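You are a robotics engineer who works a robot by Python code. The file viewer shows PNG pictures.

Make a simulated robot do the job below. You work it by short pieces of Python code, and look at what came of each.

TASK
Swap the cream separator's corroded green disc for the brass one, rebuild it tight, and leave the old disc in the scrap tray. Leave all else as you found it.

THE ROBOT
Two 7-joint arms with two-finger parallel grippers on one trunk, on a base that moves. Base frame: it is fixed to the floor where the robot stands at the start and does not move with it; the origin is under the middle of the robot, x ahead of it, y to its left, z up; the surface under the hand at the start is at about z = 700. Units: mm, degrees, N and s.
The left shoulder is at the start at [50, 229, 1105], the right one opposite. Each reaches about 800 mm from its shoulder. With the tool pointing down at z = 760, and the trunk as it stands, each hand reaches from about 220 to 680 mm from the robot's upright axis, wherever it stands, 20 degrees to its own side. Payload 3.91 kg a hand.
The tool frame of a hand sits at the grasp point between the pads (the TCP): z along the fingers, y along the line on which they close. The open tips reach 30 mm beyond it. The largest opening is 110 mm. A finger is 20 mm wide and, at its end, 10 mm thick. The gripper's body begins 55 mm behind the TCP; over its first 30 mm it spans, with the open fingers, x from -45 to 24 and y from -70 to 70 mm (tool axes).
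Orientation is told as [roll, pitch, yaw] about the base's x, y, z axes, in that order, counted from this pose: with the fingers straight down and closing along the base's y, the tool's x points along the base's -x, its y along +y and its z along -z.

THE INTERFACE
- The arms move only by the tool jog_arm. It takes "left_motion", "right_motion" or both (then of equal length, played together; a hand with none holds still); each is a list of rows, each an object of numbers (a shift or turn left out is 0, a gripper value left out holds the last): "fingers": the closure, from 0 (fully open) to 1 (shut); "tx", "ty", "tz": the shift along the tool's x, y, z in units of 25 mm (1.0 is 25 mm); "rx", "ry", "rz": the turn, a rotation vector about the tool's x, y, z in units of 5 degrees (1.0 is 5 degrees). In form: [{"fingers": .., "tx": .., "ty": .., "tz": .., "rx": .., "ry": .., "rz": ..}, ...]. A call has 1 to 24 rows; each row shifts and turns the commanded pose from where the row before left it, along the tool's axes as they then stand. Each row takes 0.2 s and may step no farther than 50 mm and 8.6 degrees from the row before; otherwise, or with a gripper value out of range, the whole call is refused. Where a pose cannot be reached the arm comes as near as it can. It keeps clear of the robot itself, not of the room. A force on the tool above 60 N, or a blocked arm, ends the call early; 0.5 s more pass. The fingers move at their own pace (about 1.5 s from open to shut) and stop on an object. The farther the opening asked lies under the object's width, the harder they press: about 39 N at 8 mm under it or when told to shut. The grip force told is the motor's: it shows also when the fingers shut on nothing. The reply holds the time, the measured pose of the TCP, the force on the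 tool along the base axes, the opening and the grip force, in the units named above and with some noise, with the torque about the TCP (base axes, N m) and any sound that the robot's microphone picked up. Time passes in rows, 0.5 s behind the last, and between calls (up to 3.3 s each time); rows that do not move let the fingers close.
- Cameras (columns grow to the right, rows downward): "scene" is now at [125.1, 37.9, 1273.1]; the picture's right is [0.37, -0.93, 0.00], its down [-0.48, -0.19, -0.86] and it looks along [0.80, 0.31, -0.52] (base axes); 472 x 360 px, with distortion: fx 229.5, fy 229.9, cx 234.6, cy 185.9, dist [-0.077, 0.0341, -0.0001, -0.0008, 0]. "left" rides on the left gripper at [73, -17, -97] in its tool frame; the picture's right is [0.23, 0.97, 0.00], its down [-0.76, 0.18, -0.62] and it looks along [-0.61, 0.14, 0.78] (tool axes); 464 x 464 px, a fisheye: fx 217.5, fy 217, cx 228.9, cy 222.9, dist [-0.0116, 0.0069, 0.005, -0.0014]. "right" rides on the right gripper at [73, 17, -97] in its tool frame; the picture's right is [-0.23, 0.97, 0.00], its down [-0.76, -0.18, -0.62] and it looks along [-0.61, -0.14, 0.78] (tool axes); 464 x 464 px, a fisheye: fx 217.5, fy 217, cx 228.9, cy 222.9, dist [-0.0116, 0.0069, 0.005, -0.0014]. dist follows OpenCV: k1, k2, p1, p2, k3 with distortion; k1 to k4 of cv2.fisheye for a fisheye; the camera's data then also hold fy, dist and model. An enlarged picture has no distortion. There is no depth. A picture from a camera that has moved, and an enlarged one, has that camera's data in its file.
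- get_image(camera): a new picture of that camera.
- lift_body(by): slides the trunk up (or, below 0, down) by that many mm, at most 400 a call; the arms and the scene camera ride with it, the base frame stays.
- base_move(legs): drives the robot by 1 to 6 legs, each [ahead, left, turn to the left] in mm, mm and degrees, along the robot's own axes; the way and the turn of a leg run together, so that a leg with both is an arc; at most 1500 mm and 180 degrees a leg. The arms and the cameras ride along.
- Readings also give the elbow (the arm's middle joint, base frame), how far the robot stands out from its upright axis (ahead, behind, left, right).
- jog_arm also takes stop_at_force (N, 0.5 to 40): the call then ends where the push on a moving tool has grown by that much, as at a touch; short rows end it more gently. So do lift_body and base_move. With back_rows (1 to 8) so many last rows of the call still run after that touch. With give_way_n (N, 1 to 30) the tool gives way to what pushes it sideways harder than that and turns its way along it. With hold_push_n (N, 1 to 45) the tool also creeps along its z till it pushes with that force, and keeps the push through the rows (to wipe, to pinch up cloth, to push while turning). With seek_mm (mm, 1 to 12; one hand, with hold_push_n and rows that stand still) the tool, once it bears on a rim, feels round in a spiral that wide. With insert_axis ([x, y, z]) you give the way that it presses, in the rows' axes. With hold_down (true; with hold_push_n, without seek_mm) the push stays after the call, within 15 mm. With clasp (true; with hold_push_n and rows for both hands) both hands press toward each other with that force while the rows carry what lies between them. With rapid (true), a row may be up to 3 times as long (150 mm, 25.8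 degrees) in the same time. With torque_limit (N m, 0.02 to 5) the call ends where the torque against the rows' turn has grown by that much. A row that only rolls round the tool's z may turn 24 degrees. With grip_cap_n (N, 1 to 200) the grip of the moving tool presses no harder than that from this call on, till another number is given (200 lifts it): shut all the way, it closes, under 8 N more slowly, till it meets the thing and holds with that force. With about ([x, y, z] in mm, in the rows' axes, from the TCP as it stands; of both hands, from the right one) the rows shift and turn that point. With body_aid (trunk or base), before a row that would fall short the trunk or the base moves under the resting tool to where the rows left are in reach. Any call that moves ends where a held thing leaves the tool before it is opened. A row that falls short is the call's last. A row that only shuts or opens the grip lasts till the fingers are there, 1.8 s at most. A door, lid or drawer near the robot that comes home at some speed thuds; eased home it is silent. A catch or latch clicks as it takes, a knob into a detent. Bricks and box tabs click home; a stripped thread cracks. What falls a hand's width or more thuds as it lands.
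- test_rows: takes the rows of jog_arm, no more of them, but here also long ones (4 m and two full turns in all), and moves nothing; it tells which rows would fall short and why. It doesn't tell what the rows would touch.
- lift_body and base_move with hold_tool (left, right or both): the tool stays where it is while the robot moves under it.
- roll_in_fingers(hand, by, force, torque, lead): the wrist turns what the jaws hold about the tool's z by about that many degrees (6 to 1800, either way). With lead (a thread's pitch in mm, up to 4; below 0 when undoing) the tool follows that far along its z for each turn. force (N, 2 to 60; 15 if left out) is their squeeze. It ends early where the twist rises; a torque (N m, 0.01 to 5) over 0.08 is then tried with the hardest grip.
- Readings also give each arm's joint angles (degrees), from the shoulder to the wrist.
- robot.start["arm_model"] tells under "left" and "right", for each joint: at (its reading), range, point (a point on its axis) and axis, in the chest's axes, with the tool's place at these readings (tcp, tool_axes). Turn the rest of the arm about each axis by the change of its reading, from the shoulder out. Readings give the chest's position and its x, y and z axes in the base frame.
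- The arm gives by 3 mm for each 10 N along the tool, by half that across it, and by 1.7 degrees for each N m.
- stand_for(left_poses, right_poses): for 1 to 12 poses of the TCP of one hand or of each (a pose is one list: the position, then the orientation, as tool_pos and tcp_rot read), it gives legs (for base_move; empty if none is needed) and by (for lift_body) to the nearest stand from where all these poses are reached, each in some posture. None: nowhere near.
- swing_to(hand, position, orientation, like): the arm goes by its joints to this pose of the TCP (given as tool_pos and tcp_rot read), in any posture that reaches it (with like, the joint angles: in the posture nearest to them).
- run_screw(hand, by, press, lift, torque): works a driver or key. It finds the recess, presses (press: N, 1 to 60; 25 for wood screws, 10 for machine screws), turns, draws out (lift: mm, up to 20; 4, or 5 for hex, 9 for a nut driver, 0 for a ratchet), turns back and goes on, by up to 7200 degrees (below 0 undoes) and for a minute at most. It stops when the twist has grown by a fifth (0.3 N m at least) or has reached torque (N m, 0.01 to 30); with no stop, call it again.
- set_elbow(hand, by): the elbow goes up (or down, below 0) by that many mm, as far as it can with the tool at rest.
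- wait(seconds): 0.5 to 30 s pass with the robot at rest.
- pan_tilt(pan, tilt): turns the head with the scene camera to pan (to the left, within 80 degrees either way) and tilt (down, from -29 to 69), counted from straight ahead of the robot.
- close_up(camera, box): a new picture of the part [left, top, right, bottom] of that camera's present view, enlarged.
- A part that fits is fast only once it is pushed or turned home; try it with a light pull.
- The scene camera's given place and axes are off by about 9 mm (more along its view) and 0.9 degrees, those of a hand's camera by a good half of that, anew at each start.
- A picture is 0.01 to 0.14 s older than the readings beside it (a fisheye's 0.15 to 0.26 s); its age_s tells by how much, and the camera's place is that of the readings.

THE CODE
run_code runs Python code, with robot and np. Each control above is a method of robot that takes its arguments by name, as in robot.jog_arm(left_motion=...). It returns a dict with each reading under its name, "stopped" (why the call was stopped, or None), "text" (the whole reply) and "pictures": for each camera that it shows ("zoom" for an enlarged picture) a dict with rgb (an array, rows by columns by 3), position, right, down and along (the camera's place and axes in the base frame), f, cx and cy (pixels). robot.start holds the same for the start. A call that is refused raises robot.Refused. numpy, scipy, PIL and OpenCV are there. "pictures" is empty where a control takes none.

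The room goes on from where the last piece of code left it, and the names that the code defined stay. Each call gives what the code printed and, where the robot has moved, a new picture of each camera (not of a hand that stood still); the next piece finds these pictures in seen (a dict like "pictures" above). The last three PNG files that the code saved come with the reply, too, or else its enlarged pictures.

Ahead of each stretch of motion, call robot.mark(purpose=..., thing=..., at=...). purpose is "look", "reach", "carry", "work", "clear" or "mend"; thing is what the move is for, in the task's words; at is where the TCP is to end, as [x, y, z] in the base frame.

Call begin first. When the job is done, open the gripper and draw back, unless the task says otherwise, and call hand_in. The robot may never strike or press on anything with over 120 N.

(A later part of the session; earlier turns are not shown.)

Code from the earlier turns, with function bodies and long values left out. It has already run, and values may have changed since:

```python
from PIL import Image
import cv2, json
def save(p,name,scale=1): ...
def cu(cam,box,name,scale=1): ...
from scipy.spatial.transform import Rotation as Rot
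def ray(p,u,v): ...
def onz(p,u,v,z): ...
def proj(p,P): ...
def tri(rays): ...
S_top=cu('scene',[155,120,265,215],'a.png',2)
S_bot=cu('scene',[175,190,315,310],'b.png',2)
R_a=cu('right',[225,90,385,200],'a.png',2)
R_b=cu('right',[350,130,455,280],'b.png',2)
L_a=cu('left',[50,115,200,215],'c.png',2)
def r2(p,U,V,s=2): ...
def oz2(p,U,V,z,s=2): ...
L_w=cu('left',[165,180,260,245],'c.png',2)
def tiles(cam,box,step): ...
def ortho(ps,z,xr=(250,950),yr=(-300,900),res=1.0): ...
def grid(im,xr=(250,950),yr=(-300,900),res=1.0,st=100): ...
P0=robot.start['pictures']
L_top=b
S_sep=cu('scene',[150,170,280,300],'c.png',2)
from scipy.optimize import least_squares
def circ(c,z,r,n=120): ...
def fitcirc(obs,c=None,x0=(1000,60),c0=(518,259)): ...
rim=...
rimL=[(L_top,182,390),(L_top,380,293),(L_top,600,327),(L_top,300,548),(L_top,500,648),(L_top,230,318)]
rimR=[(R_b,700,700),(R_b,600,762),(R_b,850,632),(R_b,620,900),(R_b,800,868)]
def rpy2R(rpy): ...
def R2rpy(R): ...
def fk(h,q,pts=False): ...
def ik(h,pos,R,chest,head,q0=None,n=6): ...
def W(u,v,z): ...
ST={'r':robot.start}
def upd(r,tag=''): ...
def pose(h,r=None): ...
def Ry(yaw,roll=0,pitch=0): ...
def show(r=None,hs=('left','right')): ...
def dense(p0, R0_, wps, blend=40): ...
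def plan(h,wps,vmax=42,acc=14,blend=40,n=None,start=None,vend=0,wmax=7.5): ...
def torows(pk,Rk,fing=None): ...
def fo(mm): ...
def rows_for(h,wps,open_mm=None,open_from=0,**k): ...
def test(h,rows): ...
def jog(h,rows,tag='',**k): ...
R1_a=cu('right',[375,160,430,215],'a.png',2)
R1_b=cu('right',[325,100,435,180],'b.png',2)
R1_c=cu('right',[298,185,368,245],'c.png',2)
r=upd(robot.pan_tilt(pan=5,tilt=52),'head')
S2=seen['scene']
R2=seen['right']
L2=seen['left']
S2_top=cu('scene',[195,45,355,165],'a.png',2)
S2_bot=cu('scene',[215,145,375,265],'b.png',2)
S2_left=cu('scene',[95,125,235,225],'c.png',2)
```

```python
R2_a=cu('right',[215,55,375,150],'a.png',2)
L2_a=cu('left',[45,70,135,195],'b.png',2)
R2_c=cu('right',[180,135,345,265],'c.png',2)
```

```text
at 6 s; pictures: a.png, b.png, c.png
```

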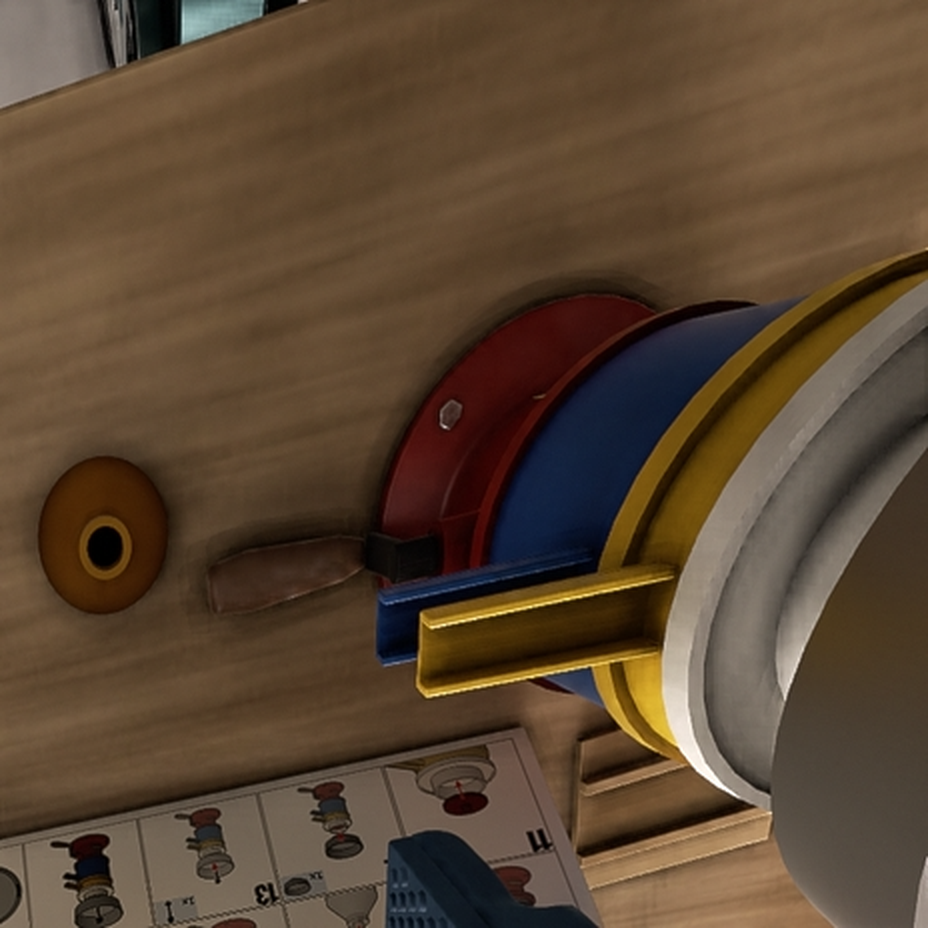

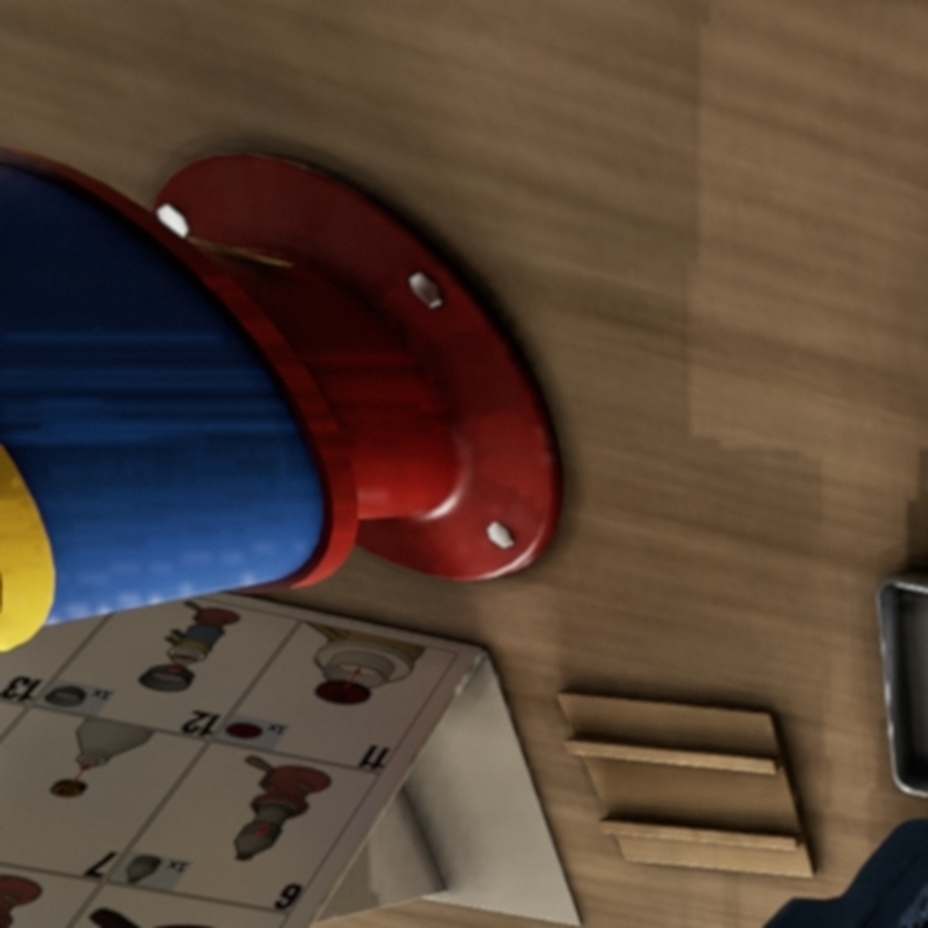

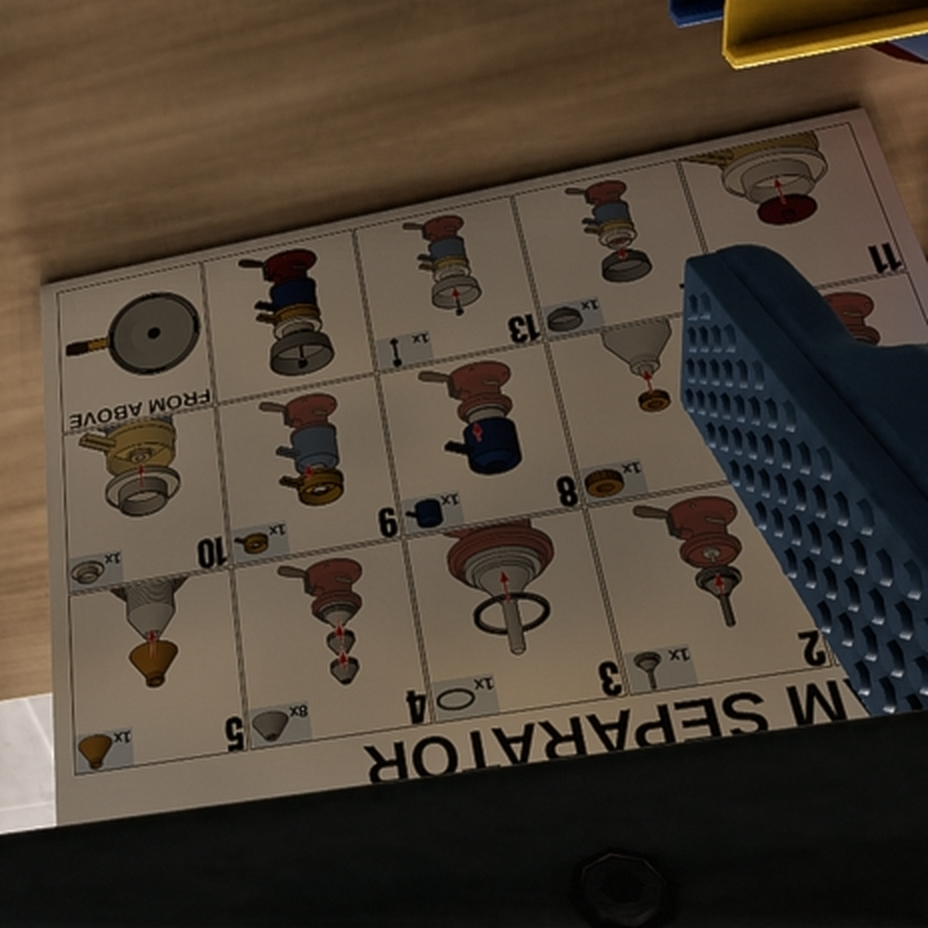

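```python
OBS={}
def ob(name,*l):
    OBS.setdefault(name,[]).extend(l)
def tag(p,cam,view): p['cam']=cam; p['view']=view; return p
for p in (S_bot,S_sep,S_top): tag(p,'scene','S0')
for p in (S2_bot,S2_left,S2_top,S2): tag(p,'scene','S2')
for p in (R_a,R_b): tag(p,'right','R0')
for p in (R1_a,R1_b,R1_c): tag(p,'right','R1')
for p in (R2_a,R2_c,R2): tag(p,'right','R2')
for p in (L_a,L_w,L_top): tag(p,'left','L0')
for p in (L2_a,L2): tag(p,'left','L2')
ob('boltFL',(S_bot,168,498),(S_sep,358,572),(R_a,654,326),(L_a,770,434),(R1_b,675,363),(L2_a,425,290))
ob('boltFR',(S_bot,363,536),(S_sep,538,606),(R_a,443,412),(L_a,596,426),(R1_b,460,442),(R2_a,451,414),(L2_a,172,220),(S2_bot,335,573))
ob('boltBR',(R_a,458,590),(R1_b,423,604),(R1_a,367,169))
ob('boltBL',(L_a,792,596),(L_w,27,85),(L2_a,500,535))
ob('brass',(S_bot,755,534),(S_sep,902,604),(R_a,124,592),(L_a,237,453),(R1_b,155,605),(R2_a,105,547),(S2_bot,788,545))
ob('block',(S_top,153,678),(S_sep,215,217),(L_w,759,604),(S2_left,561,245))
ob('rbFL',(L_w,477,312),(L2_a,771,714),(S2_left,712,429),(S_sep,280,338))
ob('rbFR',(L_w,68,338),(L2_a,558,694),(R2_a,580,742))
ob('rbBL',(L_w,512,598),(L2_a,814,876),(S2_left,726,258))
ob('rbBR',(L_w,145,618),(L2_a,627,862))
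ob('rail1L',(L_w,487,423),(L2_a,776,773),(S2_left,714,360))
ob('rail2L',(L_w,503,556),(L2_a,799,848),(S2_left,721,281))
ob('rail1R',(L_w,84,446),(L2_a,571,752),(R2_a,584,797))
ob('rail2R',(L_w,121,578),(L2_a,607,833))
ob('cardBL',(R1_a,510,284),(R1_b,489,662),(R2_a,523,727),(R2_c,862,108),(L2_a,484,647))
ob('g1',(R1_a,226,391),(R2_a,384,769),(R2_c,680,160),(L2_a,300,621),(R1_b,355,716))
ob('g2',(R1_a,360,596),(L2_a,211,742),(R1_b,421,812))
ob('above',(R2_c,153,333),(R_a,45,878),(R1_c,294,383))
ob('g3',(R2_c,355,229),(R2_a,138,820),(S2_bot,704,296),(S_bot,754,348),(R_a,183,784))
ob('yN',(S2_bot,717,155),(R2_a,428,626),(R1_b,668,722),(S_bot,581,120),(S_top,881,681))
ob('yF',(S2_bot,705,105),(R2_a,427,696),(R1_b,650,767),(S_bot,587,90),(S_top,886,642),(R2_c,735,68))
ob('bN',(S2_bot,662,254),(R2_a,383,604),(R1_b,554,682),(R1_a,640,315),(S_bot,572,212))
ob('bF',(S2_bot,655,205),(R2_a,383,664),(R1_b,540,715),(R1_a,610,397),(S_bot,577,182),(R2_c,680,27))
ob('plug',(S_top,456,103),(S2_top,480,116))
CAL={c:np.zeros(6) for c in('scene','left','right')}; VE={}
def corr(p,e=None,ve=None):
    e=CAL[p['cam']] if e is None else e
    ve=VE.get(p.get('view'),np.zeros(6)) if ve is None else ve
    A=np.stack([p['right'],p['down'],p['along']],1)
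    e=e+ve
    A2=A@Rot.from_rotvec(np.radians(e[3:])).as_matrix()
    q=dict(p); q['position']=p['position']+A@e[:3]; q['right'],q['down'],q['along']=A2.T
    return q
PT={}
def BA(verbose=True,fixed={},vs=(0.5,0.07)):
    global CAL,VE
    names=list(OBS); views=sorted({o[0]['view'] for n in names for o in OBS[n]}); cams=['scene','left','right']
    x0=np.r_[np.concatenate([CAL[c] for c in cams]),np.concatenate([VE.get(v,np.zeros(6)) for v in views]),np.concatenate([PT[n] if n in PT else (fixed[n][0] if n in fixed else tri([r2(corr(o[0]),o[1],o[2]) for o in OBS[n]])[0]) for n in names])]
    nv=len(views); pics={}
    for k,n in enumerate(names):
        for o in OBS[n]: pics.setdefault(id(o[0]),[o[0],[],[]]); pics[id(o[0])][1].append(k); pics[id(o[0])][2].append(o[1:3])
    def res(x,det=False):
        E=x[:18].reshape(3,6); V=x[18:18+6*nv].reshape(nv,6); P=x[18+6*nv:].reshape(-1,3); out=[]; D=[]
        for p,ks,uv in pics.values():
            q=corr(p,E[cams.index(p['cam'])],V[views.index(p['view'])])
            d=(proj(q,P[ks])+.5)*2-.5-np.array(uv); out.append(d.ravel()/1.5)
            if det: D+=[(names[k],p['view'],np.round(dd,1)) for k,dd in zip(ks,d) if np.linalg.norm(dd)>3.5]
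        if det: return D
        out.append((E/np.array([[5,5,7,.55,.55,.55],[3,3,4,.35,.35,.35],[3,3,4,.35,.35,.35]])).ravel())
        out.append((V/np.array([vs[0]]*3+[vs[1]]*3)).ravel())
        for n,(pp,sg) in fixed.items(): out.append((P[names.index(n)]-pp)/sg)
        return np.concatenate(out)
    s=least_squares(res,x0,loss='soft_l1',f_scale=2)
    x=s.x; CAL={c:x[6*i:6*i+6] for i,c in enumerate(cams)}; VE={v:x[18+6*i:24+6*i] for i,v in enumerate(views)}
    cov=np.linalg.inv(s.jac.T@s.jac); sd=np.sqrt(np.diag(cov))
    for k,n in enumerate(names): PT[n]=x[18+6*nv+3*k:21+6*nv+3*k]
    if verbose:
        with np.printoptions(precision=2):
            print('cost',s.cost,len(s.fun))
            for i,c in enumerate(cams): print(c,CAL[c],sd[6*i:6*i+6])
            for v in views: print(v,VE[v])
        for k,n in enumerate(names): print(n,PT[n],sd[18+6*nv+3*k:21+6*nv+3*k])
        print(res(x,True))
BA()
```

```text
cost 46.99662568068507 258
scene [  3.81  -0.57 -23.07  -0.15  -0.13  -0.3 ] [2.64 2.4  2.63 0.25 0.19 0.19]
left [ 0.3  -1.86 -2.63  0.21 -0.    0.34] [2.31 2.53 2.59 0.24 0.2  0.17]
right [ 2.42  1.64  4.67 -0.58 -0.17 -0.75] [2.37 2.38 2.52 0.27 0.15 0.16]
L0 [ 0.01  0.01 -0.01  0.    0.   -0.01]
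L2 [-0.01 -0.06 -0.03  0.01 -0.    0.03]
R0 [-0.02  0.17  0.1  -0.03 -0.02  0.01]
R1 [ 0.11 -0.27 -0.14  0.08  0.06 -0.05]
R2 [-0.03  0.14  0.11 -0.06 -0.04  0.01]
S0 [ 0.12 -0.01 -0.12  0.01  0.02  0.01]
S2 [-0.09  0.01  0.06 -0.02 -0.02 -0.02]
boltFL [465.3 297.6 716. ] [2.7 2.3 2.7]
boltFR [482.1 199.2 715.9] [2.8 2.3 2.7]
boltBR [579.8 215.2 716.2] [3.1 3.  3.5]
boltBL [563.8 314.  715.2] [2.9 2.4 3.2]
brass [527.   22.2 751.2] [2.8 2.4 2.8]
block [691.2 552.9 721.1] [3.7 2.8 4.3]
rbFL [612.7 445.7 705.8] [3.  2.4 3.3]
rbFR [648.7 327.5 705.9] [3.1 2.5 3.1]
rbBL [717.6 476.7 706.6] [3.4 2.6 3.7]
rbBR [753.6 358.9 706.3] [3.8 2.7 3.9]
rail1L [643.8 454.9 717. ] [3.1 2.5 3.4]
rail2L [693.7 469.6 715.8] [3.3 2.6 3.6]
rail1R [680.4 336.3 715.1] [3.1 2.5 3.2]
rail2R [733.2 350.7 711.7] [3.6 2.6 3.8]
cardBL [638.1 288.5 704.6] [3.1 2.5 3. ]
g1 [656.4 201.6 712.3] [3.1 2.5 3. ]
g2 [699.8 208.5 786.1] [3.  2.5 2.9]
above [721.3 -62.5 741.8] [3.3 2.8 3.4]
g3 [683.2  42.7 710.4] [3.4 2.6 3.8]
yN [537.1 121.5 953. ] [2.3 2.3 2.6]
yF [558.  125.4 953.4] [2.4 2.3 2.6]
bN [537.2 122.  903.3] [2.4 2.3 2.6]
bF [557.6 125.5 903.3] [2.4 2.3 2.6]
plug [ 527.5  256.6 1127.9] [2.7 2.4 2.8]
[('bN', 'R1', array([ 2.6, -4.7]))]
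at 6 s; pictures: none, as the robot has not moved
```

```python
def draw(p,curves=(),pts=(),s=2,gain=1.0,name=None,c=True):
    q=corr(p) if c and 'cam' in p else p
    im=np.array(Image.fromarray(p['rgb']).resize((p['rgb'].shape[1]*s,p['rgb'].shape[0]*s),Image.LANCZOS))
    if gain!=1: im=(255*(im/255.)**(1/gain)).astype(np.uint8)
    im=np.ascontiguousarray(im)
    cols=[(0,255,0),(255,0,255),(0,255,255),(255,128,0),(255,255,255),(255,0,0)]
    for i,cv in enumerate(curves):
        uv=(proj(q,cv)+.5)*s-.5
        for u,v in uv:
            if abs(u)<5000 and abs(v)<5000: cv2.circle(im,(int(round(u)),int(round(v))),1,cols[i%6],-1)
    for P in pts:
        u,v=((proj(q,P)+.5)*s-.5)[0]
        if abs(u)<5000 and abs(v)<5000: cv2.drawMarker(im,(int(round(u)),int(round(v))),(255,0,0),cv2.MARKER_CROSS,12,1)
    if name: save(im,name)
    return im
def tool2w(h,P,r=None):
    p,R=pose(h,r); return p+np.array(P,float)@R.T
def fing(h,r=None,op=None):
    r=r or ST['r']; o=(op or r[h+'_opening'])/2; cs=[]
    for sg in(1,-1):
        k=np.array([[10,o*sg,-40],[10,o*sg,30],[-10,o*sg,30],[-10,o*sg,-40]],float)
        cs.append(tool2w(h,np.concatenate([np.linspace(k[i],k[i+1],25) for i in range(3)]),r))
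    return cs
FT={}
for h,boxes in (('left',[[115,160,165,210],[290,195,340,245]]),('right',[[120,180,170,230],[298,148,348,198]])):
    ims=[]
    for b in boxes:
        p=tag(robot.close_up(camera=h,box=b)['pictures']['zoom'],h,h[0].upper()+'2'); FT[h,b[0]]=p
        ims.append(draw(p,fing(h),s=1,gain=1.8))
    save(np.hstack(ims),h+'.png',1.5)
```

```text
at 6 s; pictures: left.png, right.png
```

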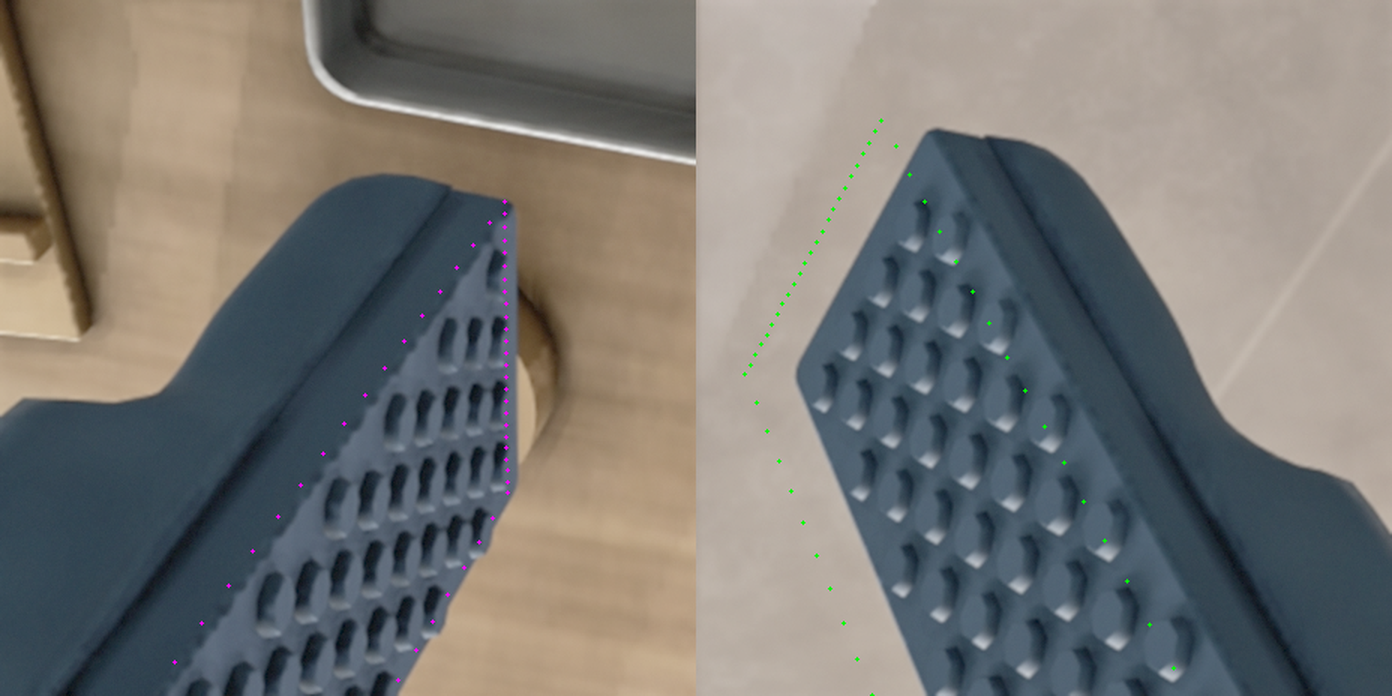

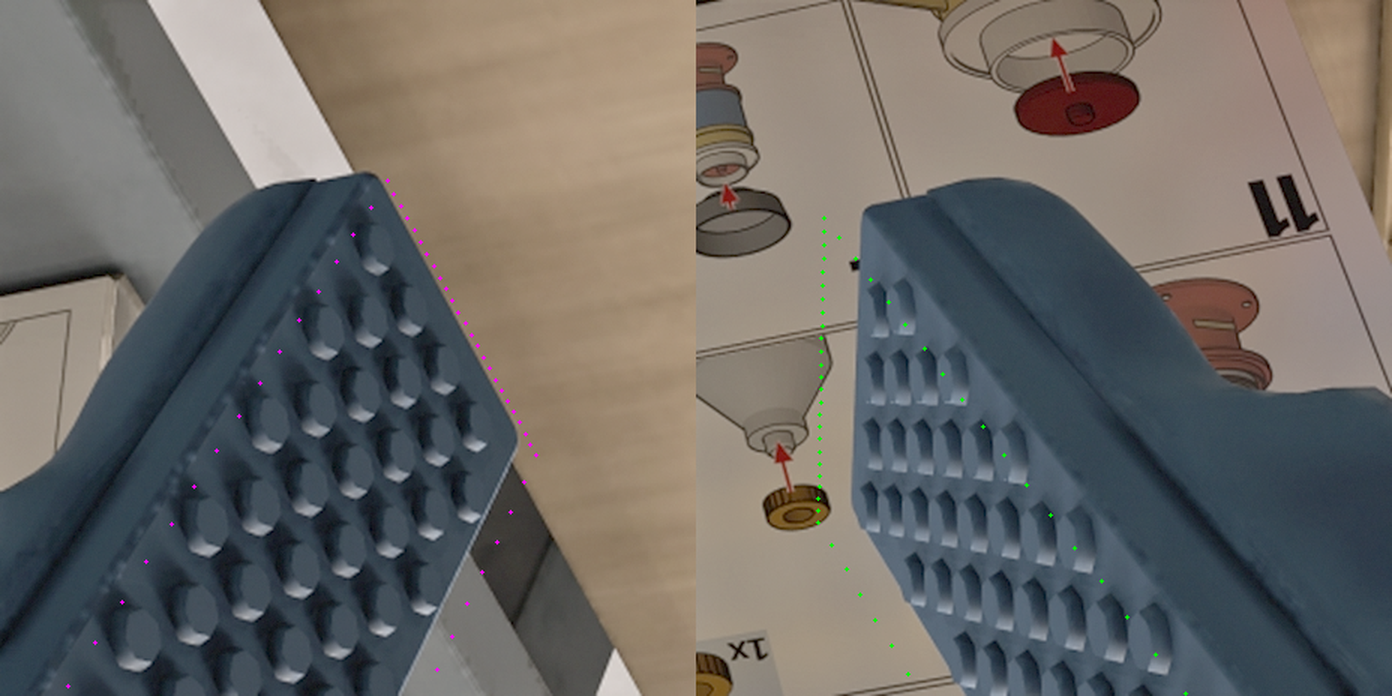

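```python
MT={}
for h in('left','right'):
    L=[]
    for i in range(6):
        r=robot.get_image(camera=h); p=r['pictures'][h]
        rr=r if h+'_tool_pos' in r else ST['r']
        tp,R=pose(h,rr)
        L.append(np.r_[R.T@(p['position']-tp),R.T@p['right'],R.T@p['down'],R.T@p['along']])
    with np.printoptions(precision=4): print(h,h+'_tool_pos' in r,np.mean(L,0),np.std(L,0))
    MT[h]=np.mean(L,0)
    p=P0[h]; tp,R=pose(h,robot.start)
    with np.printoptions(precision=4): print(np.r_[R.T@(p['position']-tp),R.T@p['right'],R.T@p['down'],R.T@p['along']])
print(r['text'])
```

```text
left False [ 73.984  -16.6036 -97.8291   0.2293   0.9732   0.002   -0.7605   0.1804
  -0.6239  -0.6076   0.1415   0.7815] [0. 0. 0. 0. 0. 0. 0. 0. 0. 0. 0. 0.]
[ 73.0294 -16.9425 -97.3706   0.2251   0.9743  -0.0021  -0.7615   0.1746
  -0.6242  -0.6078   0.1421   0.7813]
right False [ 73.0282  17.212  -97.8     -0.2272   0.9738  -0.0014  -0.7615  -0.1786
  -0.623   -0.6071  -0.1405   0.7822] [0. 0. 0. 0. 0. 0. 0. 0. 0. 0. 0. 0.]
[ 71.0596  17.4    -97.6486  -0.2256   0.9743   0.001   -0.765   -0.1765
  -0.6194  -0.6033  -0.1405   0.7851]
taken
at 6 s; pictures: none, as the robot has not moved
```

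```python
def mount(h):
    s=-1 if h=='left' else 1
    al=np.array([-0.6069,-s*0.1412,0.7821]); al/=np.linalg.norm(al)
    ri=np.array([-s*0.2266,0.974,0]); ri-=al*(ri@al); ri/=np.linalg.norm(ri)
    return dict(position=np.array([73,s*17.0,-97.3]),right=ri,down=np.cross(al,ri),along=al)
def intool(p):
    q=dict(p); q.update(mount(p['cam'])); q['view']=None; return q
TOBS=[(intool(FT['left',115]),10,-1,517,203),(intool(FT['left',115]),-10,-1,518,491),(intool(FT['left',290]),10,1,236,125),(intool(FT['left',290]),-10,1,98,373),
      (intool(FT['right',120]),10,-1,372,169),(intool(FT['right',120]),-10,-1,519,441),(intool(FT['right',298]),10,1,167,208),(intool(FT['right',298]),-10,1,156,510)]
FG=np.array([1.,0,0])
def BA(verbose=True,fixed={},vs=(0.5,0.08),only=None):
    global CAL,VE,FG
    names=list(OBS); views=sorted({o[0]['view'] for n in names for o in OBS[n]}); cams=['scene','left','right']
    x0=np.r_[np.concatenate([CAL[c] for c in cams]),np.concatenate([VE.get(v,np.zeros(6)) for v in views]),np.concatenate([PT[n] if n in PT else (fixed[n][0] if n in fixed else tri([r2(corr(o[0]),o[1],o[2]) for o in OBS[n]])[0]) for n in names]),FG]
    nv=len(views); pics={}
    for k,n in enumerate(names):
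        for o in OBS[n]: pics.setdefault(id(o[0]),[o[0],[],[]]); pics[id(o[0])][1].append(k); pics[id(o[0])][2].append(o[1:3])
    def res(x,det=False):
        E=x[:18].reshape(3,6); V=x[18:18+6*nv].reshape(nv,6); P=x[18+6*nv:-3].reshape(-1,3); g=x[-3:]; out=[]; D=[]
        for p,ks,uv in pics.values():
            q=corr(p,E[cams.index(p['cam'])],V[views.index(p['view'])])
            d=(proj(q,P[ks])+.5)*2-.5-np.array(uv); out.append(d.ravel()/1.3)
            if det: D+=[(names[k],p['view'],np.round(dd,1)) for k,dd in zip(ks,d) if np.linalg.norm(dd)>3.5]
        for p,xx,sg,U,Vv in TOBS:
            q=corr(p,E[cams.index(p['cam'])],np.zeros(6))
            d=(proj(q,[xx+np.sign(xx)*g[2],sg*(55+g[0]),30+g[1]])[0]+.5)*1.5-.5-np.array([U,Vv]); out.append(d/3)
            if det: D.append(('f',np.round(d,1)))
        if det: return D
        out.append((g-[1,0,0])/np.array([0.6,0.3,0.3]))
        out.append((E/np.array([[6,6,15,.55,.55,.55],[3,3,5,.35,.35,.35],[3,3,5,.35,.35,.35]])).ravel())
        out.append((V/np.array([vs[0]]*3+[vs[1]]*3)).ravel())
        for n,(pp,sg) in fixed.items(): out.append((P[names.index(n)]-pp)/sg)
        return np.concatenate(out)
    s=least_squares(res,x0,loss='soft_l1',f_scale=2)
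    x=s.x; CAL={c:x[6*i:6*i+6] for i,c in enumerate(cams)}; VE={v:x[18+6*i:24+6*i] for i,v in enumerate(views)}; FG=x[-3:]
    cov=np.linalg.inv(s.jac.T@s.jac); sd=np.sqrt(np.diag(cov))
    for k,n in enumerate(names): PT[n]=x[18+6*nv+3*k:21+6*nv+3*k]
    if verbose:
        with np.printoptions(precision=2):
            print('cost',s.cost,len(s.fun),FG)
            for i,c in enumerate(cams): print(c,CAL[c],sd[6*i:6*i+6])
            for v in views: print(v,VE[v])
        for k,n in enumerate(names):
            if only is None or n in only: print(n,PT[n],sd[18+6*nv+3*k:21+6*nv+3*k])
        print(res(x,True))
BA()
print('axis',(PT['boltFL']+PT['boltFR']+PT['boltBL']+PT['boltBR'])/4)
def fitc(obs,x0,c=None,c0=(523,256),z=None):
    # circle fit in the picture; obs=(pic,U,V)
    def res(x):
        zz=x[0] if z is None else z
        cc=c if c is not None else x[2:4]; out=[]
        for p,U,V in obs:
            uv=(proj(corr(p),circ(cc,zz,x[1],1440))+.5)*2-.5
            d=uv-[U,V]; i=np.argmin((d**2).sum(1)); t=uv[(i+1)%1439]-uv[i-1 if i else 1438]; t/=np.linalg.norm(t)
            out.append(d[i,0]*t[1]-d[i,1]*t[0])
        return np.r_[out,1e-3*(x[0]-x0[0])]
    s=least_squares(res,list(x0)+([] if c is not None else list(c0)),diff_step=1e-5,loss='soft_l1',f_scale=2)
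    x=s.x.copy()
    if z is not None: x[0]=z
    return x,np.round(s.fun[:-1],0)
rim2=[(S2_top,60,245),(S2_top,886,290),(S2_top,500,481),(S2_top,430,62),(S2_top,200,418),(S2_top,750,437),(S2_top,200,95),(S2_top,750,133)]
print('rim',fitc(rim+rim2+rimL+rimR,(1100,90)))
```

```text
cost 56.16396793118371 277 [ 1.19 -0.01 -0.18]
scene [  4.83  -0.28 -23.48  -0.09  -0.16  -0.4 ] [1.68 1.73 1.63 0.22 0.16 0.14]
left [-1.38 -2.38 -3.33  0.16  0.08  0.31] [0.42 0.56 1.36 0.2  0.13 0.08]
right [ 2.08  2.59  5.08 -0.63 -0.13 -0.92] [0.35 0.59 1.29 0.22 0.12 0.08]
L0 [ 0.02  0.06  0.07 -0.    0.01 -0.04]
L2 [ 0.01 -0.06 -0.06  0.01 -0.    0.03]
R0 [-0.01  0.12  0.07 -0.03 -0.04  0.03]
R1 [ 0.09  0.02 -0.03  0.06  0.06 -0.02]
R2 [-0.01 -0.11 -0.05 -0.05 -0.04  0.03]
S0 [ 0.14 -0.02 -0.18  0.02  0.02  0.01]
S2 [-0.11  0.02  0.16 -0.02 -0.02 -0.02]
boltFL [465.7 296.6 715.9] [1.6 0.9 2. ]
boltFR [482.7 198.2 715.8] [1.6 0.9 2. ]
boltBR [580.4 214.5 716.3] [2.  1.8 2.7]
boltBL [564.1 313.1 715.3] [1.9 1.  2.4]
brass [527.9  21.3 751.3] [1.6 0.8 1.9]
block [691.3 552.5 721.2] [2.7 1.5 3.3]
rbFL [612.7 445.  706.1] [1.9 1.  2.4]
rbFR [648.9 326.9 706.1] [2.  1.  2.3]
rbBL [717.4 476.2 707.3] [2.3 1.1 2.8]
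rbBR [753.7 358.5 706.9] [2.7 1.2 3.1]
rail1L [643.7 454.2 717.6] [2.  1.  2.5]
rail2L [693.6 469.  716.4] [2.2 1.1 2.7]
rail1R [680.6 335.7 715.4] [2.  1.  2.3]
rail2R [733.3 350.2 712.2] [2.5 1.2 2.9]
cardBL [638.5 287.8 704.7] [1.9 1.  2.2]
g1 [656.9 201.  712.5] [1.9 0.9 2.2]
g2 [700.2 208.  786.4] [1.8 0.9 2.1]
above [722.4 -62.9 742.4] [2.  1.  2.3]
g3 [684.1  42.1 710.8] [2.1 1.  2.9]
yN [537.6 120.8 953.2] [1.  0.7 1.6]
yF [558.5 124.7 953.6] [1.  0.7 1.6]
bN [537.7 121.3 903.5] [1.1 0.7 1.6]
bF [558.2 124.8 903.6] [1.1 0.7 1.7]
plug [ 527.4  256.  1128.3] [1.9 1.2 1.7]
[('bN', 'R1', array([ 2.6, -4.6])), ('f', array([-0.3, -0.8])), ('f', array([ 0.6, -0.6])), ('f', array([-0.6, -0.1])), ('f', array([0.2, 1.6])), ('f', array([0.2, 2. ])), ('f', array([0.5, 1. ])), ('f', array([-0.6, -1.8])), ('f', array([-0.1, -1.1]))]
axis [523.2 255.6 715.8]
rim (array([1105. ,   92.4,  523. ,  255.3]), array([-2.,  5., -1.,  2.,  2.,  8., -0., -1., -0.,  0., -3., -2.,  4.,
       -7.,  3., -1.,  0.,  1., -1., -2., -4.,  4., -4., -1., -6., -1.,
        3.]))
at 6 s; pictures: none, as the robot has not moved
```

```python
C=np.array([523.2,255.6])
rows=rows_for('left',[([470,500,1195],None),([524,256,1195],Ry(10))],open_mm=56,blend=150)
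test('left',rows)
robot.mark(purpose='reach',thing='tap plug of the cream separator',at=[524,256,1125])
r=jog('left',rows); show()
```

```text
test left 14 ['left hand would fall short: row 9, 10, 11, 12, 13, 14 (row 9: joint 2 at its end (1 is at the shoulder); short by 8.0 mm and 0.0 degrees; another posture of the arm reaches the last pose; with body_aid the robot looks for a place from which the rows are in reach)']
t 8.9 stopped: None
  left [490.0, 411.2, 1193.4] [0.1, -0.1, 9.8] F [-0.1, -1.0, -0.3] T [-0.02, 0.02, 0.01] open 56.3 g 0.0 q [-51.6, 146.7, 91.4, 92.6, 124.5, -109.6, 65.9]
  right [556.9, 1.3, 1159.5] [0.0, 0.0, 9.9] F [-0.4, -0.5, 0.1] T [0.02, -0.02, -0.04] open 109.9 g 0.1 q [135.5, 55.9, -102.2, 101.0, -59.7, 110.1, -132.2]
  chest [128.1, 211.0, 1105.3] ['left hand out of reach, approached as far as the arm can: row 9 (row 9: joint 2 at its end (1 is at the shoulder); short by 9.0 mm and 0.0 degrees)', "left joints allow a turn about the tool's z of: [240.0, -110.0]"]
at 9 s; pictures: scene, left
```

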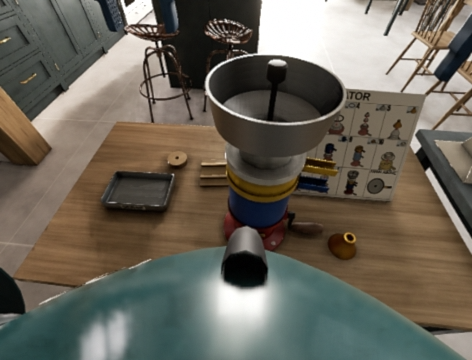

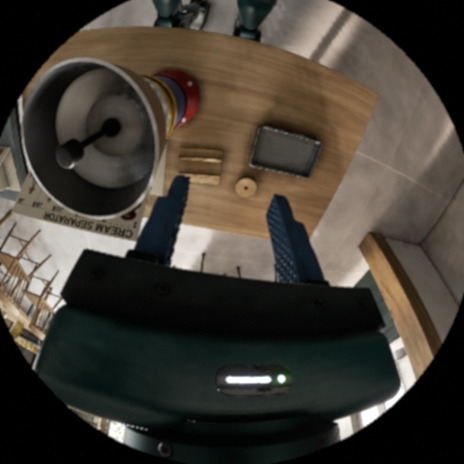

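```python
L3=tag(seen['left'],'left','L3')
L3_a=tag(cu('left',[40,75,150,190],'a.png',2),'left','L3')
L3_b=tag(cu('left',[170,135,270,205],'b.png',2),'left','L3')
L3_c=tag(cu('left',[140,60,210,130],'c.png',2),'left','L3')
HD=9.75
def chest(r=None): return np.array((r or ST['r'])['chest position'])
def fkw(h,q):
    Rz=Rot.from_euler('z',HD,degrees=True).as_matrix(); p,R,P=fk(h,q,True)
    return chest()+Rz@p,Rz@R,[chest()+Rz@x for x in P]
q0=np.array(ST['r']['left_joint angles'])
print(fkw('left',q0)[0])
q1,e=ik('left',[524,256,1200],Ry(10),chest(),HD,q0=[128,10,-95,80,130,-100,70],n=1); print(q1,e)
for s in np.linspace(0,1,11):
    p,R,P=fkw('left',q0+(q1-q0)*s); print(round(s,1),p,R[:,2],P[3])
```

```text
[ 490.3  410.  1195. ]
[ 135.    6.  -99.   73.  134. -100.   68.] 0.0
0.0 [ 490.3  410.  1195. ] [ 0.  0. -1.] [ 320.9  632.2 1273.5]
0.1 [ 474.8  530.7 1238. ] [ 0.1 -0.  -1. ] [ 227.2  678.7 1290. ]
0.2 [ 430.3  638.  1249.6] [ 0.2 -0.1 -1. ] [ 144.7  714.7 1259.7]
0.3 [ 394.3  710.5 1218.4] [ 0.3 -0.3 -0.9] [  97.8  739.9 1194.8]
0.4 [ 398.3  733.5 1165.2] [ 0.4 -0.6 -0.7] [ 100.7  753.2 1119.8]
0.5 [ 444.7  701.9 1126. ] [ 0.3 -0.7 -0.6] [ 151.1  752.7 1063. ]
0.6 [ 505.7  621.3 1123.9] [ 0.2 -0.9 -0.5] [ 231.2  735.9 1046.6]
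0.7 [ 546.2  509.4 1152.2] [-0.1 -0.8 -0.5] [ 313.3  700.7 1078.7]
0.8 [ 551.2  393.3 1183.3] [-0.2 -0.7 -0.7] [ 370.5  646.8 1150.5]
0.9 [ 535.   302.2 1195.8] [-0.2 -0.4 -0.9] [ 385.4  576.7 1240.6]
1.0 [ 524.1  256.1 1197.1] [-0.  0. -1.] [ 355.   495.2 1322.5]
at 9 s; pictures: a.png, b.png, c.png
```

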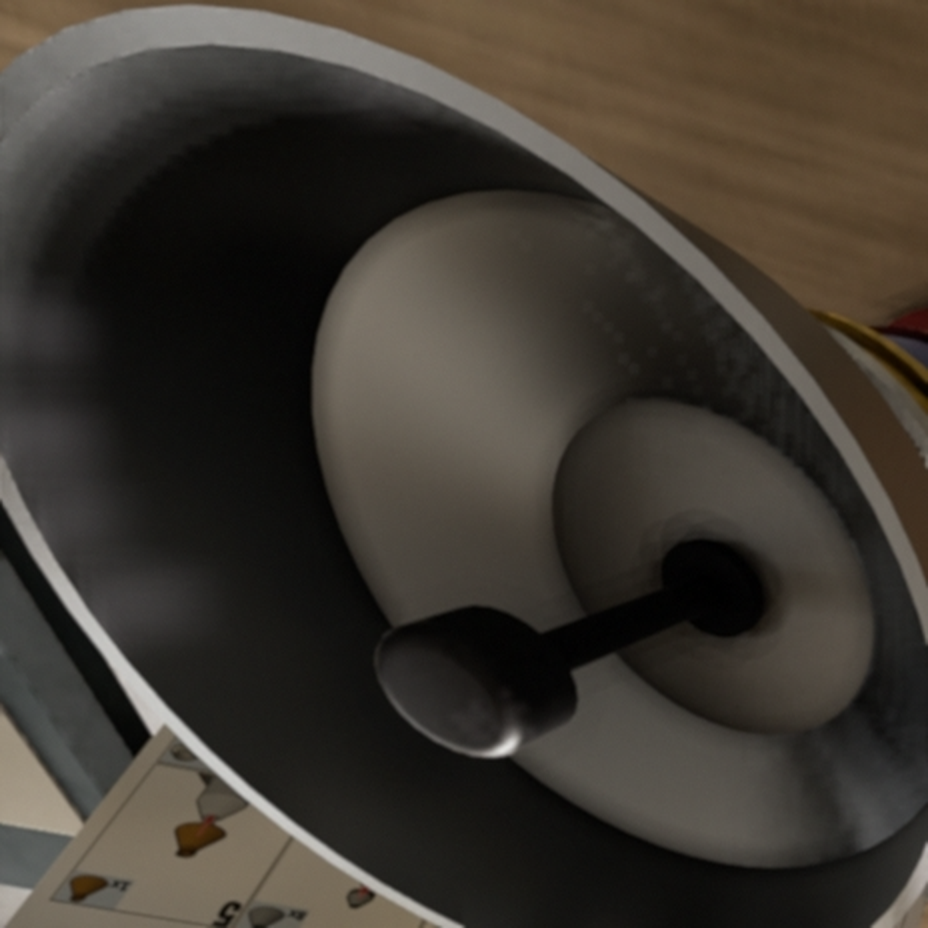

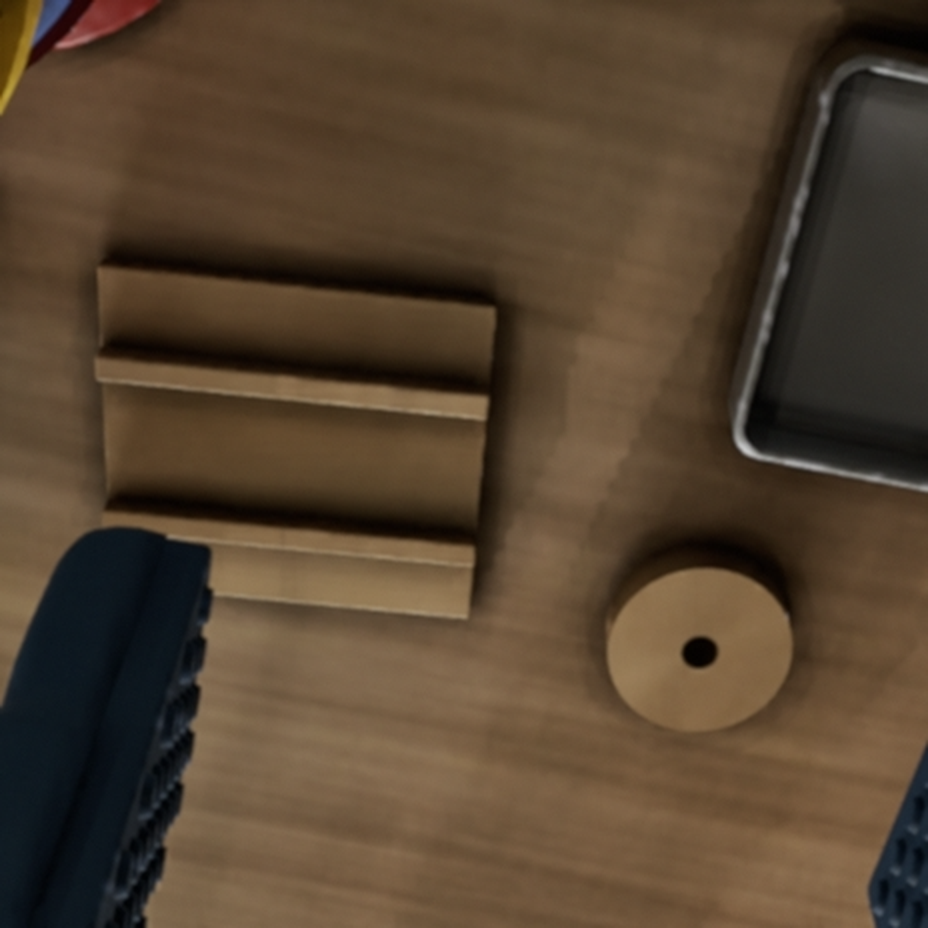

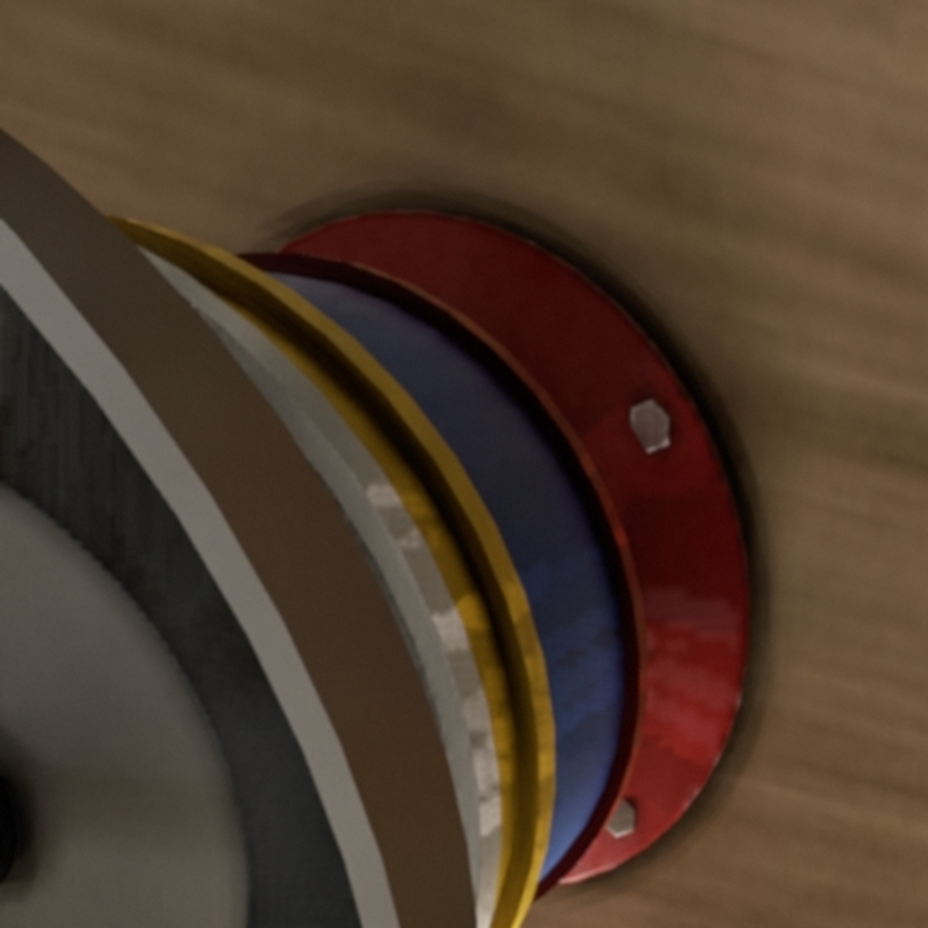

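```python
def segd(P,a,b):
    t=np.clip((P-a)@(b-a)/((b-a)@(b-a)),0,1); return np.linalg.norm(P-a-t*(b-a))
def swingeval(h,q0,q1):
    Ps=np.array([fkw(h,q0+(q1-q0)*s)[0] for s in np.linspace(0,1,21)])
    return max(segd(P,Ps[0],Ps[-1]) for P in Ps), min(Ps[0,2],Ps[-1,2])-Ps[:,2].min(), Ps[:,1].max(), np.linalg.norm(np.diff(Ps,axis=0),axis=1).sum()
for tp in ([490,420,1195],[480,500,1180],[470,560,1180],[450,600,1160],[480,520,1130],[450,580,1100],[500,560,1100]):
    q,e=ik('left',tp,Ry(10),chest(),HD,q0=[120,40,-95,90,120,-95,70],n=1)
    print(tp,q,e,np.round(swingeval('left',q0,q)))
ob('boltFL',(L3_c,650,426)); ob('block',(L3_b,699,652)); ob('rbFL',(L3_b,496,306)); ob('rbFR',(L3_b,98,266)); ob('rbBL',(L3_b,468,618)); ob('rail1L',(L3_b,486,419)); ob('rail1R',(L3_b,96,380)); ob('rail2L',(L3_b,472,566))
ob('plug',(L3_a,446,697))
BA(only=['plug','block','boltFL','rail1L','rail2L','rail1R'])
```

```text
[490, 420, 1195] [ 141.   33. -107.   93.  133. -101.   58.] 0.0 [312.  57. 708. 722.]
[480, 500, 1180] [ 144.   45. -112.   97.  128. -103.   49.] 0.0 [243.  57. 715. 675.]
[470, 560, 1180] [ 146.   52. -116.   96.  125. -107.   41.] 0.0 [204.  60. 727. 665.]
[450, 600, 1160] [ 147.   60. -118.   99.  121. -109.   38.] 0.0 [172.  50. 735. 647.]
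[480, 520, 1130] [ 138.   51. -112.  103.  122. -100.   50.] 0.0 [228.  31. 717. 652.]
[450, 580, 1100] [ 138.   64. -113.  109.  116. -103.   44.] 0.0 [188.  19. 724. 621.]
[500, 560, 1100] [ 134.   54. -113.  100.  116.  -99.   43.] 0.0 [225.  31. 733. 671.]
cost 61.09204486363594 301 [ 1.2  -0.02 -0.17]
scene [  6.26   1.18 -23.73   0.06  -0.29  -0.52] [1.13 1.49 1.58 0.21 0.12 0.11]
left [-1.37 -2.2  -3.36  0.22  0.09  0.28] [0.38 0.52 1.34 0.19 0.12 0.08]
right [ 2.03  2.29  5.   -0.76 -0.11 -0.95] [0.31 0.57 1.27 0.21 0.1  0.07]
L0 [ 0.06  0.26 -0.17 -0.05  0.03 -0.07]
L2 [ 0.03  0.04 -0.02 -0.02  0.02  0.01]
L3 [-0.05 -0.06  0.18  0.08 -0.03  0.02]
R0 [-0.02  0.09  0.1  -0.02 -0.04  0.02]
R1 [ 0.11  0.02 -0.    0.06  0.05 -0.02]
R2 [-0.07 -0.26 -0.11 -0.05 -0.03  0.01]
S0 [-0.02  0.01 -0.26  0.02  0.02  0.01]
S2 [ 0.06 -0.    0.24 -0.02 -0.03 -0.02]
boltFL [466.2 296.2 715.9] [1.6 0.8 1.8]
block [691.3 553.1 721.6] [2.1 1.3 2.6]
rail1L [643.6 454.5 718.1] [1.8 1.  2.2]
rail2L [693.8 469.4 716.7] [1.9 1.  2.4]
rail1R [681.  335.9 715.5] [1.9 1.  2.1]
plug [ 524.4  254.8 1129.3] [1.  0.6 1.4]
[('bN', 'R1', array([ 2.6, -4.6])), ('f', array([-0. , -1.7])), ('f', array([ 0.6, -1.3])), ('f', array([-0.7,  0.4])), ('f', array([-0. ,  2.2])), ('f', array([0. , 1.5])), ('f', array([0.3, 0.3])), ('f', array([-0.1, -0.9])), ('f', array([-0.1, -0.4]))]
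at 9 s; pictures: none, as the robot has not moved
```

```python
def rep(r): return [l for l in r['text'].split('\n') if not any(l.startswith(s) for s in('left_','right_','clock','trunk travel','robot x','stands out','chest','head pan'))]
def ok(h,rows):
    t=rep(robot.test_rows(**{h+'_motion':rows}))
    if t!=['every row is in reach']: print('TEST',h,t); return False
    return True
def go(h,rows,tag='',**k):
    assert ok(h,rows)
    return jog(h,rows,tag,**k)
q,e=ik('left',[450,590,1125],Ry(10),chest(),HD,q0=[140,62,-114,105,118,-105,42],n=1); print(q,swingeval('left',q0,q))
robot.mark(purpose='mend',thing='left arm posture for the tap plug',at=[450,590,1125])
r=upd(robot.swing_to(hand='left',position=[450,590,1125],orientation=[0,0,10],like=[float(x) for x in q]),'swing'); show()
rows=rows_for('left',[([485,450,1190],None),([524.3,255,1190],Ry(10))],blend=120)
print(ok('left',rows),len(rows))
```

```text
[ 142.   62. -115.  105.  118. -105.   42.] (np.float64(182.198309907581), np.float64(31.156100480152645), np.float64(728.2019313806919), np.float64(630.5711465363096))
t 15.6 stopped: None
  left [450.4, 590.0, 1125.0] [-0.2, 0.1, 10.1] F [0.3, 0.2, 0.1] T [0.04, 0.02, 0.02] open 56.3 g 0.1 q [139.7, 62.7, -111.8, 104.8, 117.4, -106.6, 42.2]
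  right [557.1, 1.0, 1159.4] [0.0, 0.0, 9.9] F [0.4, 0.2, 0.2] T [0.01, -0.01, -0.01] open 109.9 g 0.0 q [136.1, 55.8, -103.0, 100.9, -59.4, 109.9, -132.4]
  chest [128.2, 210.9, 1105.0] []
True 12
at 16 s; pictures: scene, left
```

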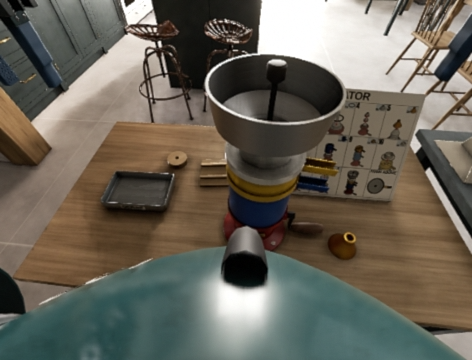

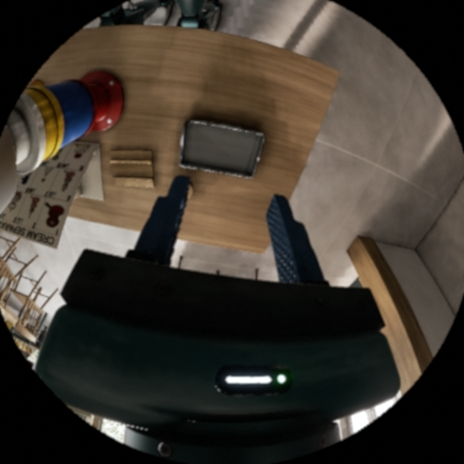

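```python
robot.mark(purpose='reach',thing='tap plug of the cream separator',at=[524,255,1122])
r=jog('left',rows); show()
def zoomat(cam,P,half,view,name=None,curves=(),pts=(),gain=1.0):
    p=tag(robot.get_image(camera=cam)['pictures'][cam],cam,view)
    u,v=proj(corr(p),P)[0]
    hx,hy=(half*1.31,half) if cam=='scene' else (half,half)
    Wd,H=(472,360) if cam=='scene' else (464,464)
    b=[int(max(0,u-hx)),int(max(0,v-hy)),int(min(Wd,u+hx)),int(min(H,v+hy))]
    z=tag(robot.close_up(camera=cam,box=b)['pictures']['zoom'],cam,view)
    if name: draw(z,curves,pts,name=name,gain=gain)
    return z
pc=PT['plug']
L4_a=zoomat('left',[pc[0],pc[1],1075],60,'L4','a.png',[circ(pc,1129,10.5,40),circ(C,1105,92.4),circ(C,1010,12,40)],[pc],gain=1.6)
```

```text
t 18.4 stopped: None
  left [523.5, 253.6, 1189.3] [0.2, -0.3, 10.3] F [-0.5, -0.3, 0.0] T [-0.01, 0.0, 0.02] open 56.3 g 0.1 q [136.9, 5.7, -102.2, 74.4, 136.3, -97.2, 66.8]
  right [557.1, 1.0, 1159.4] [0.0, 0.0, 9.9] F [-0.6, -0.4, 1.2] T [-0.02, 0.01, -0.01] open 109.9 g 0.0 q [136.1, 55.7, -103.0, 100.8, -59.4, 110.0, -132.4]
  chest [128.3, 210.8, 1104.3] ["left joints allow a turn about the tool's z of: [250.0, -120.0]"]
at 18 s; pictures: scene, left, a.png
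```

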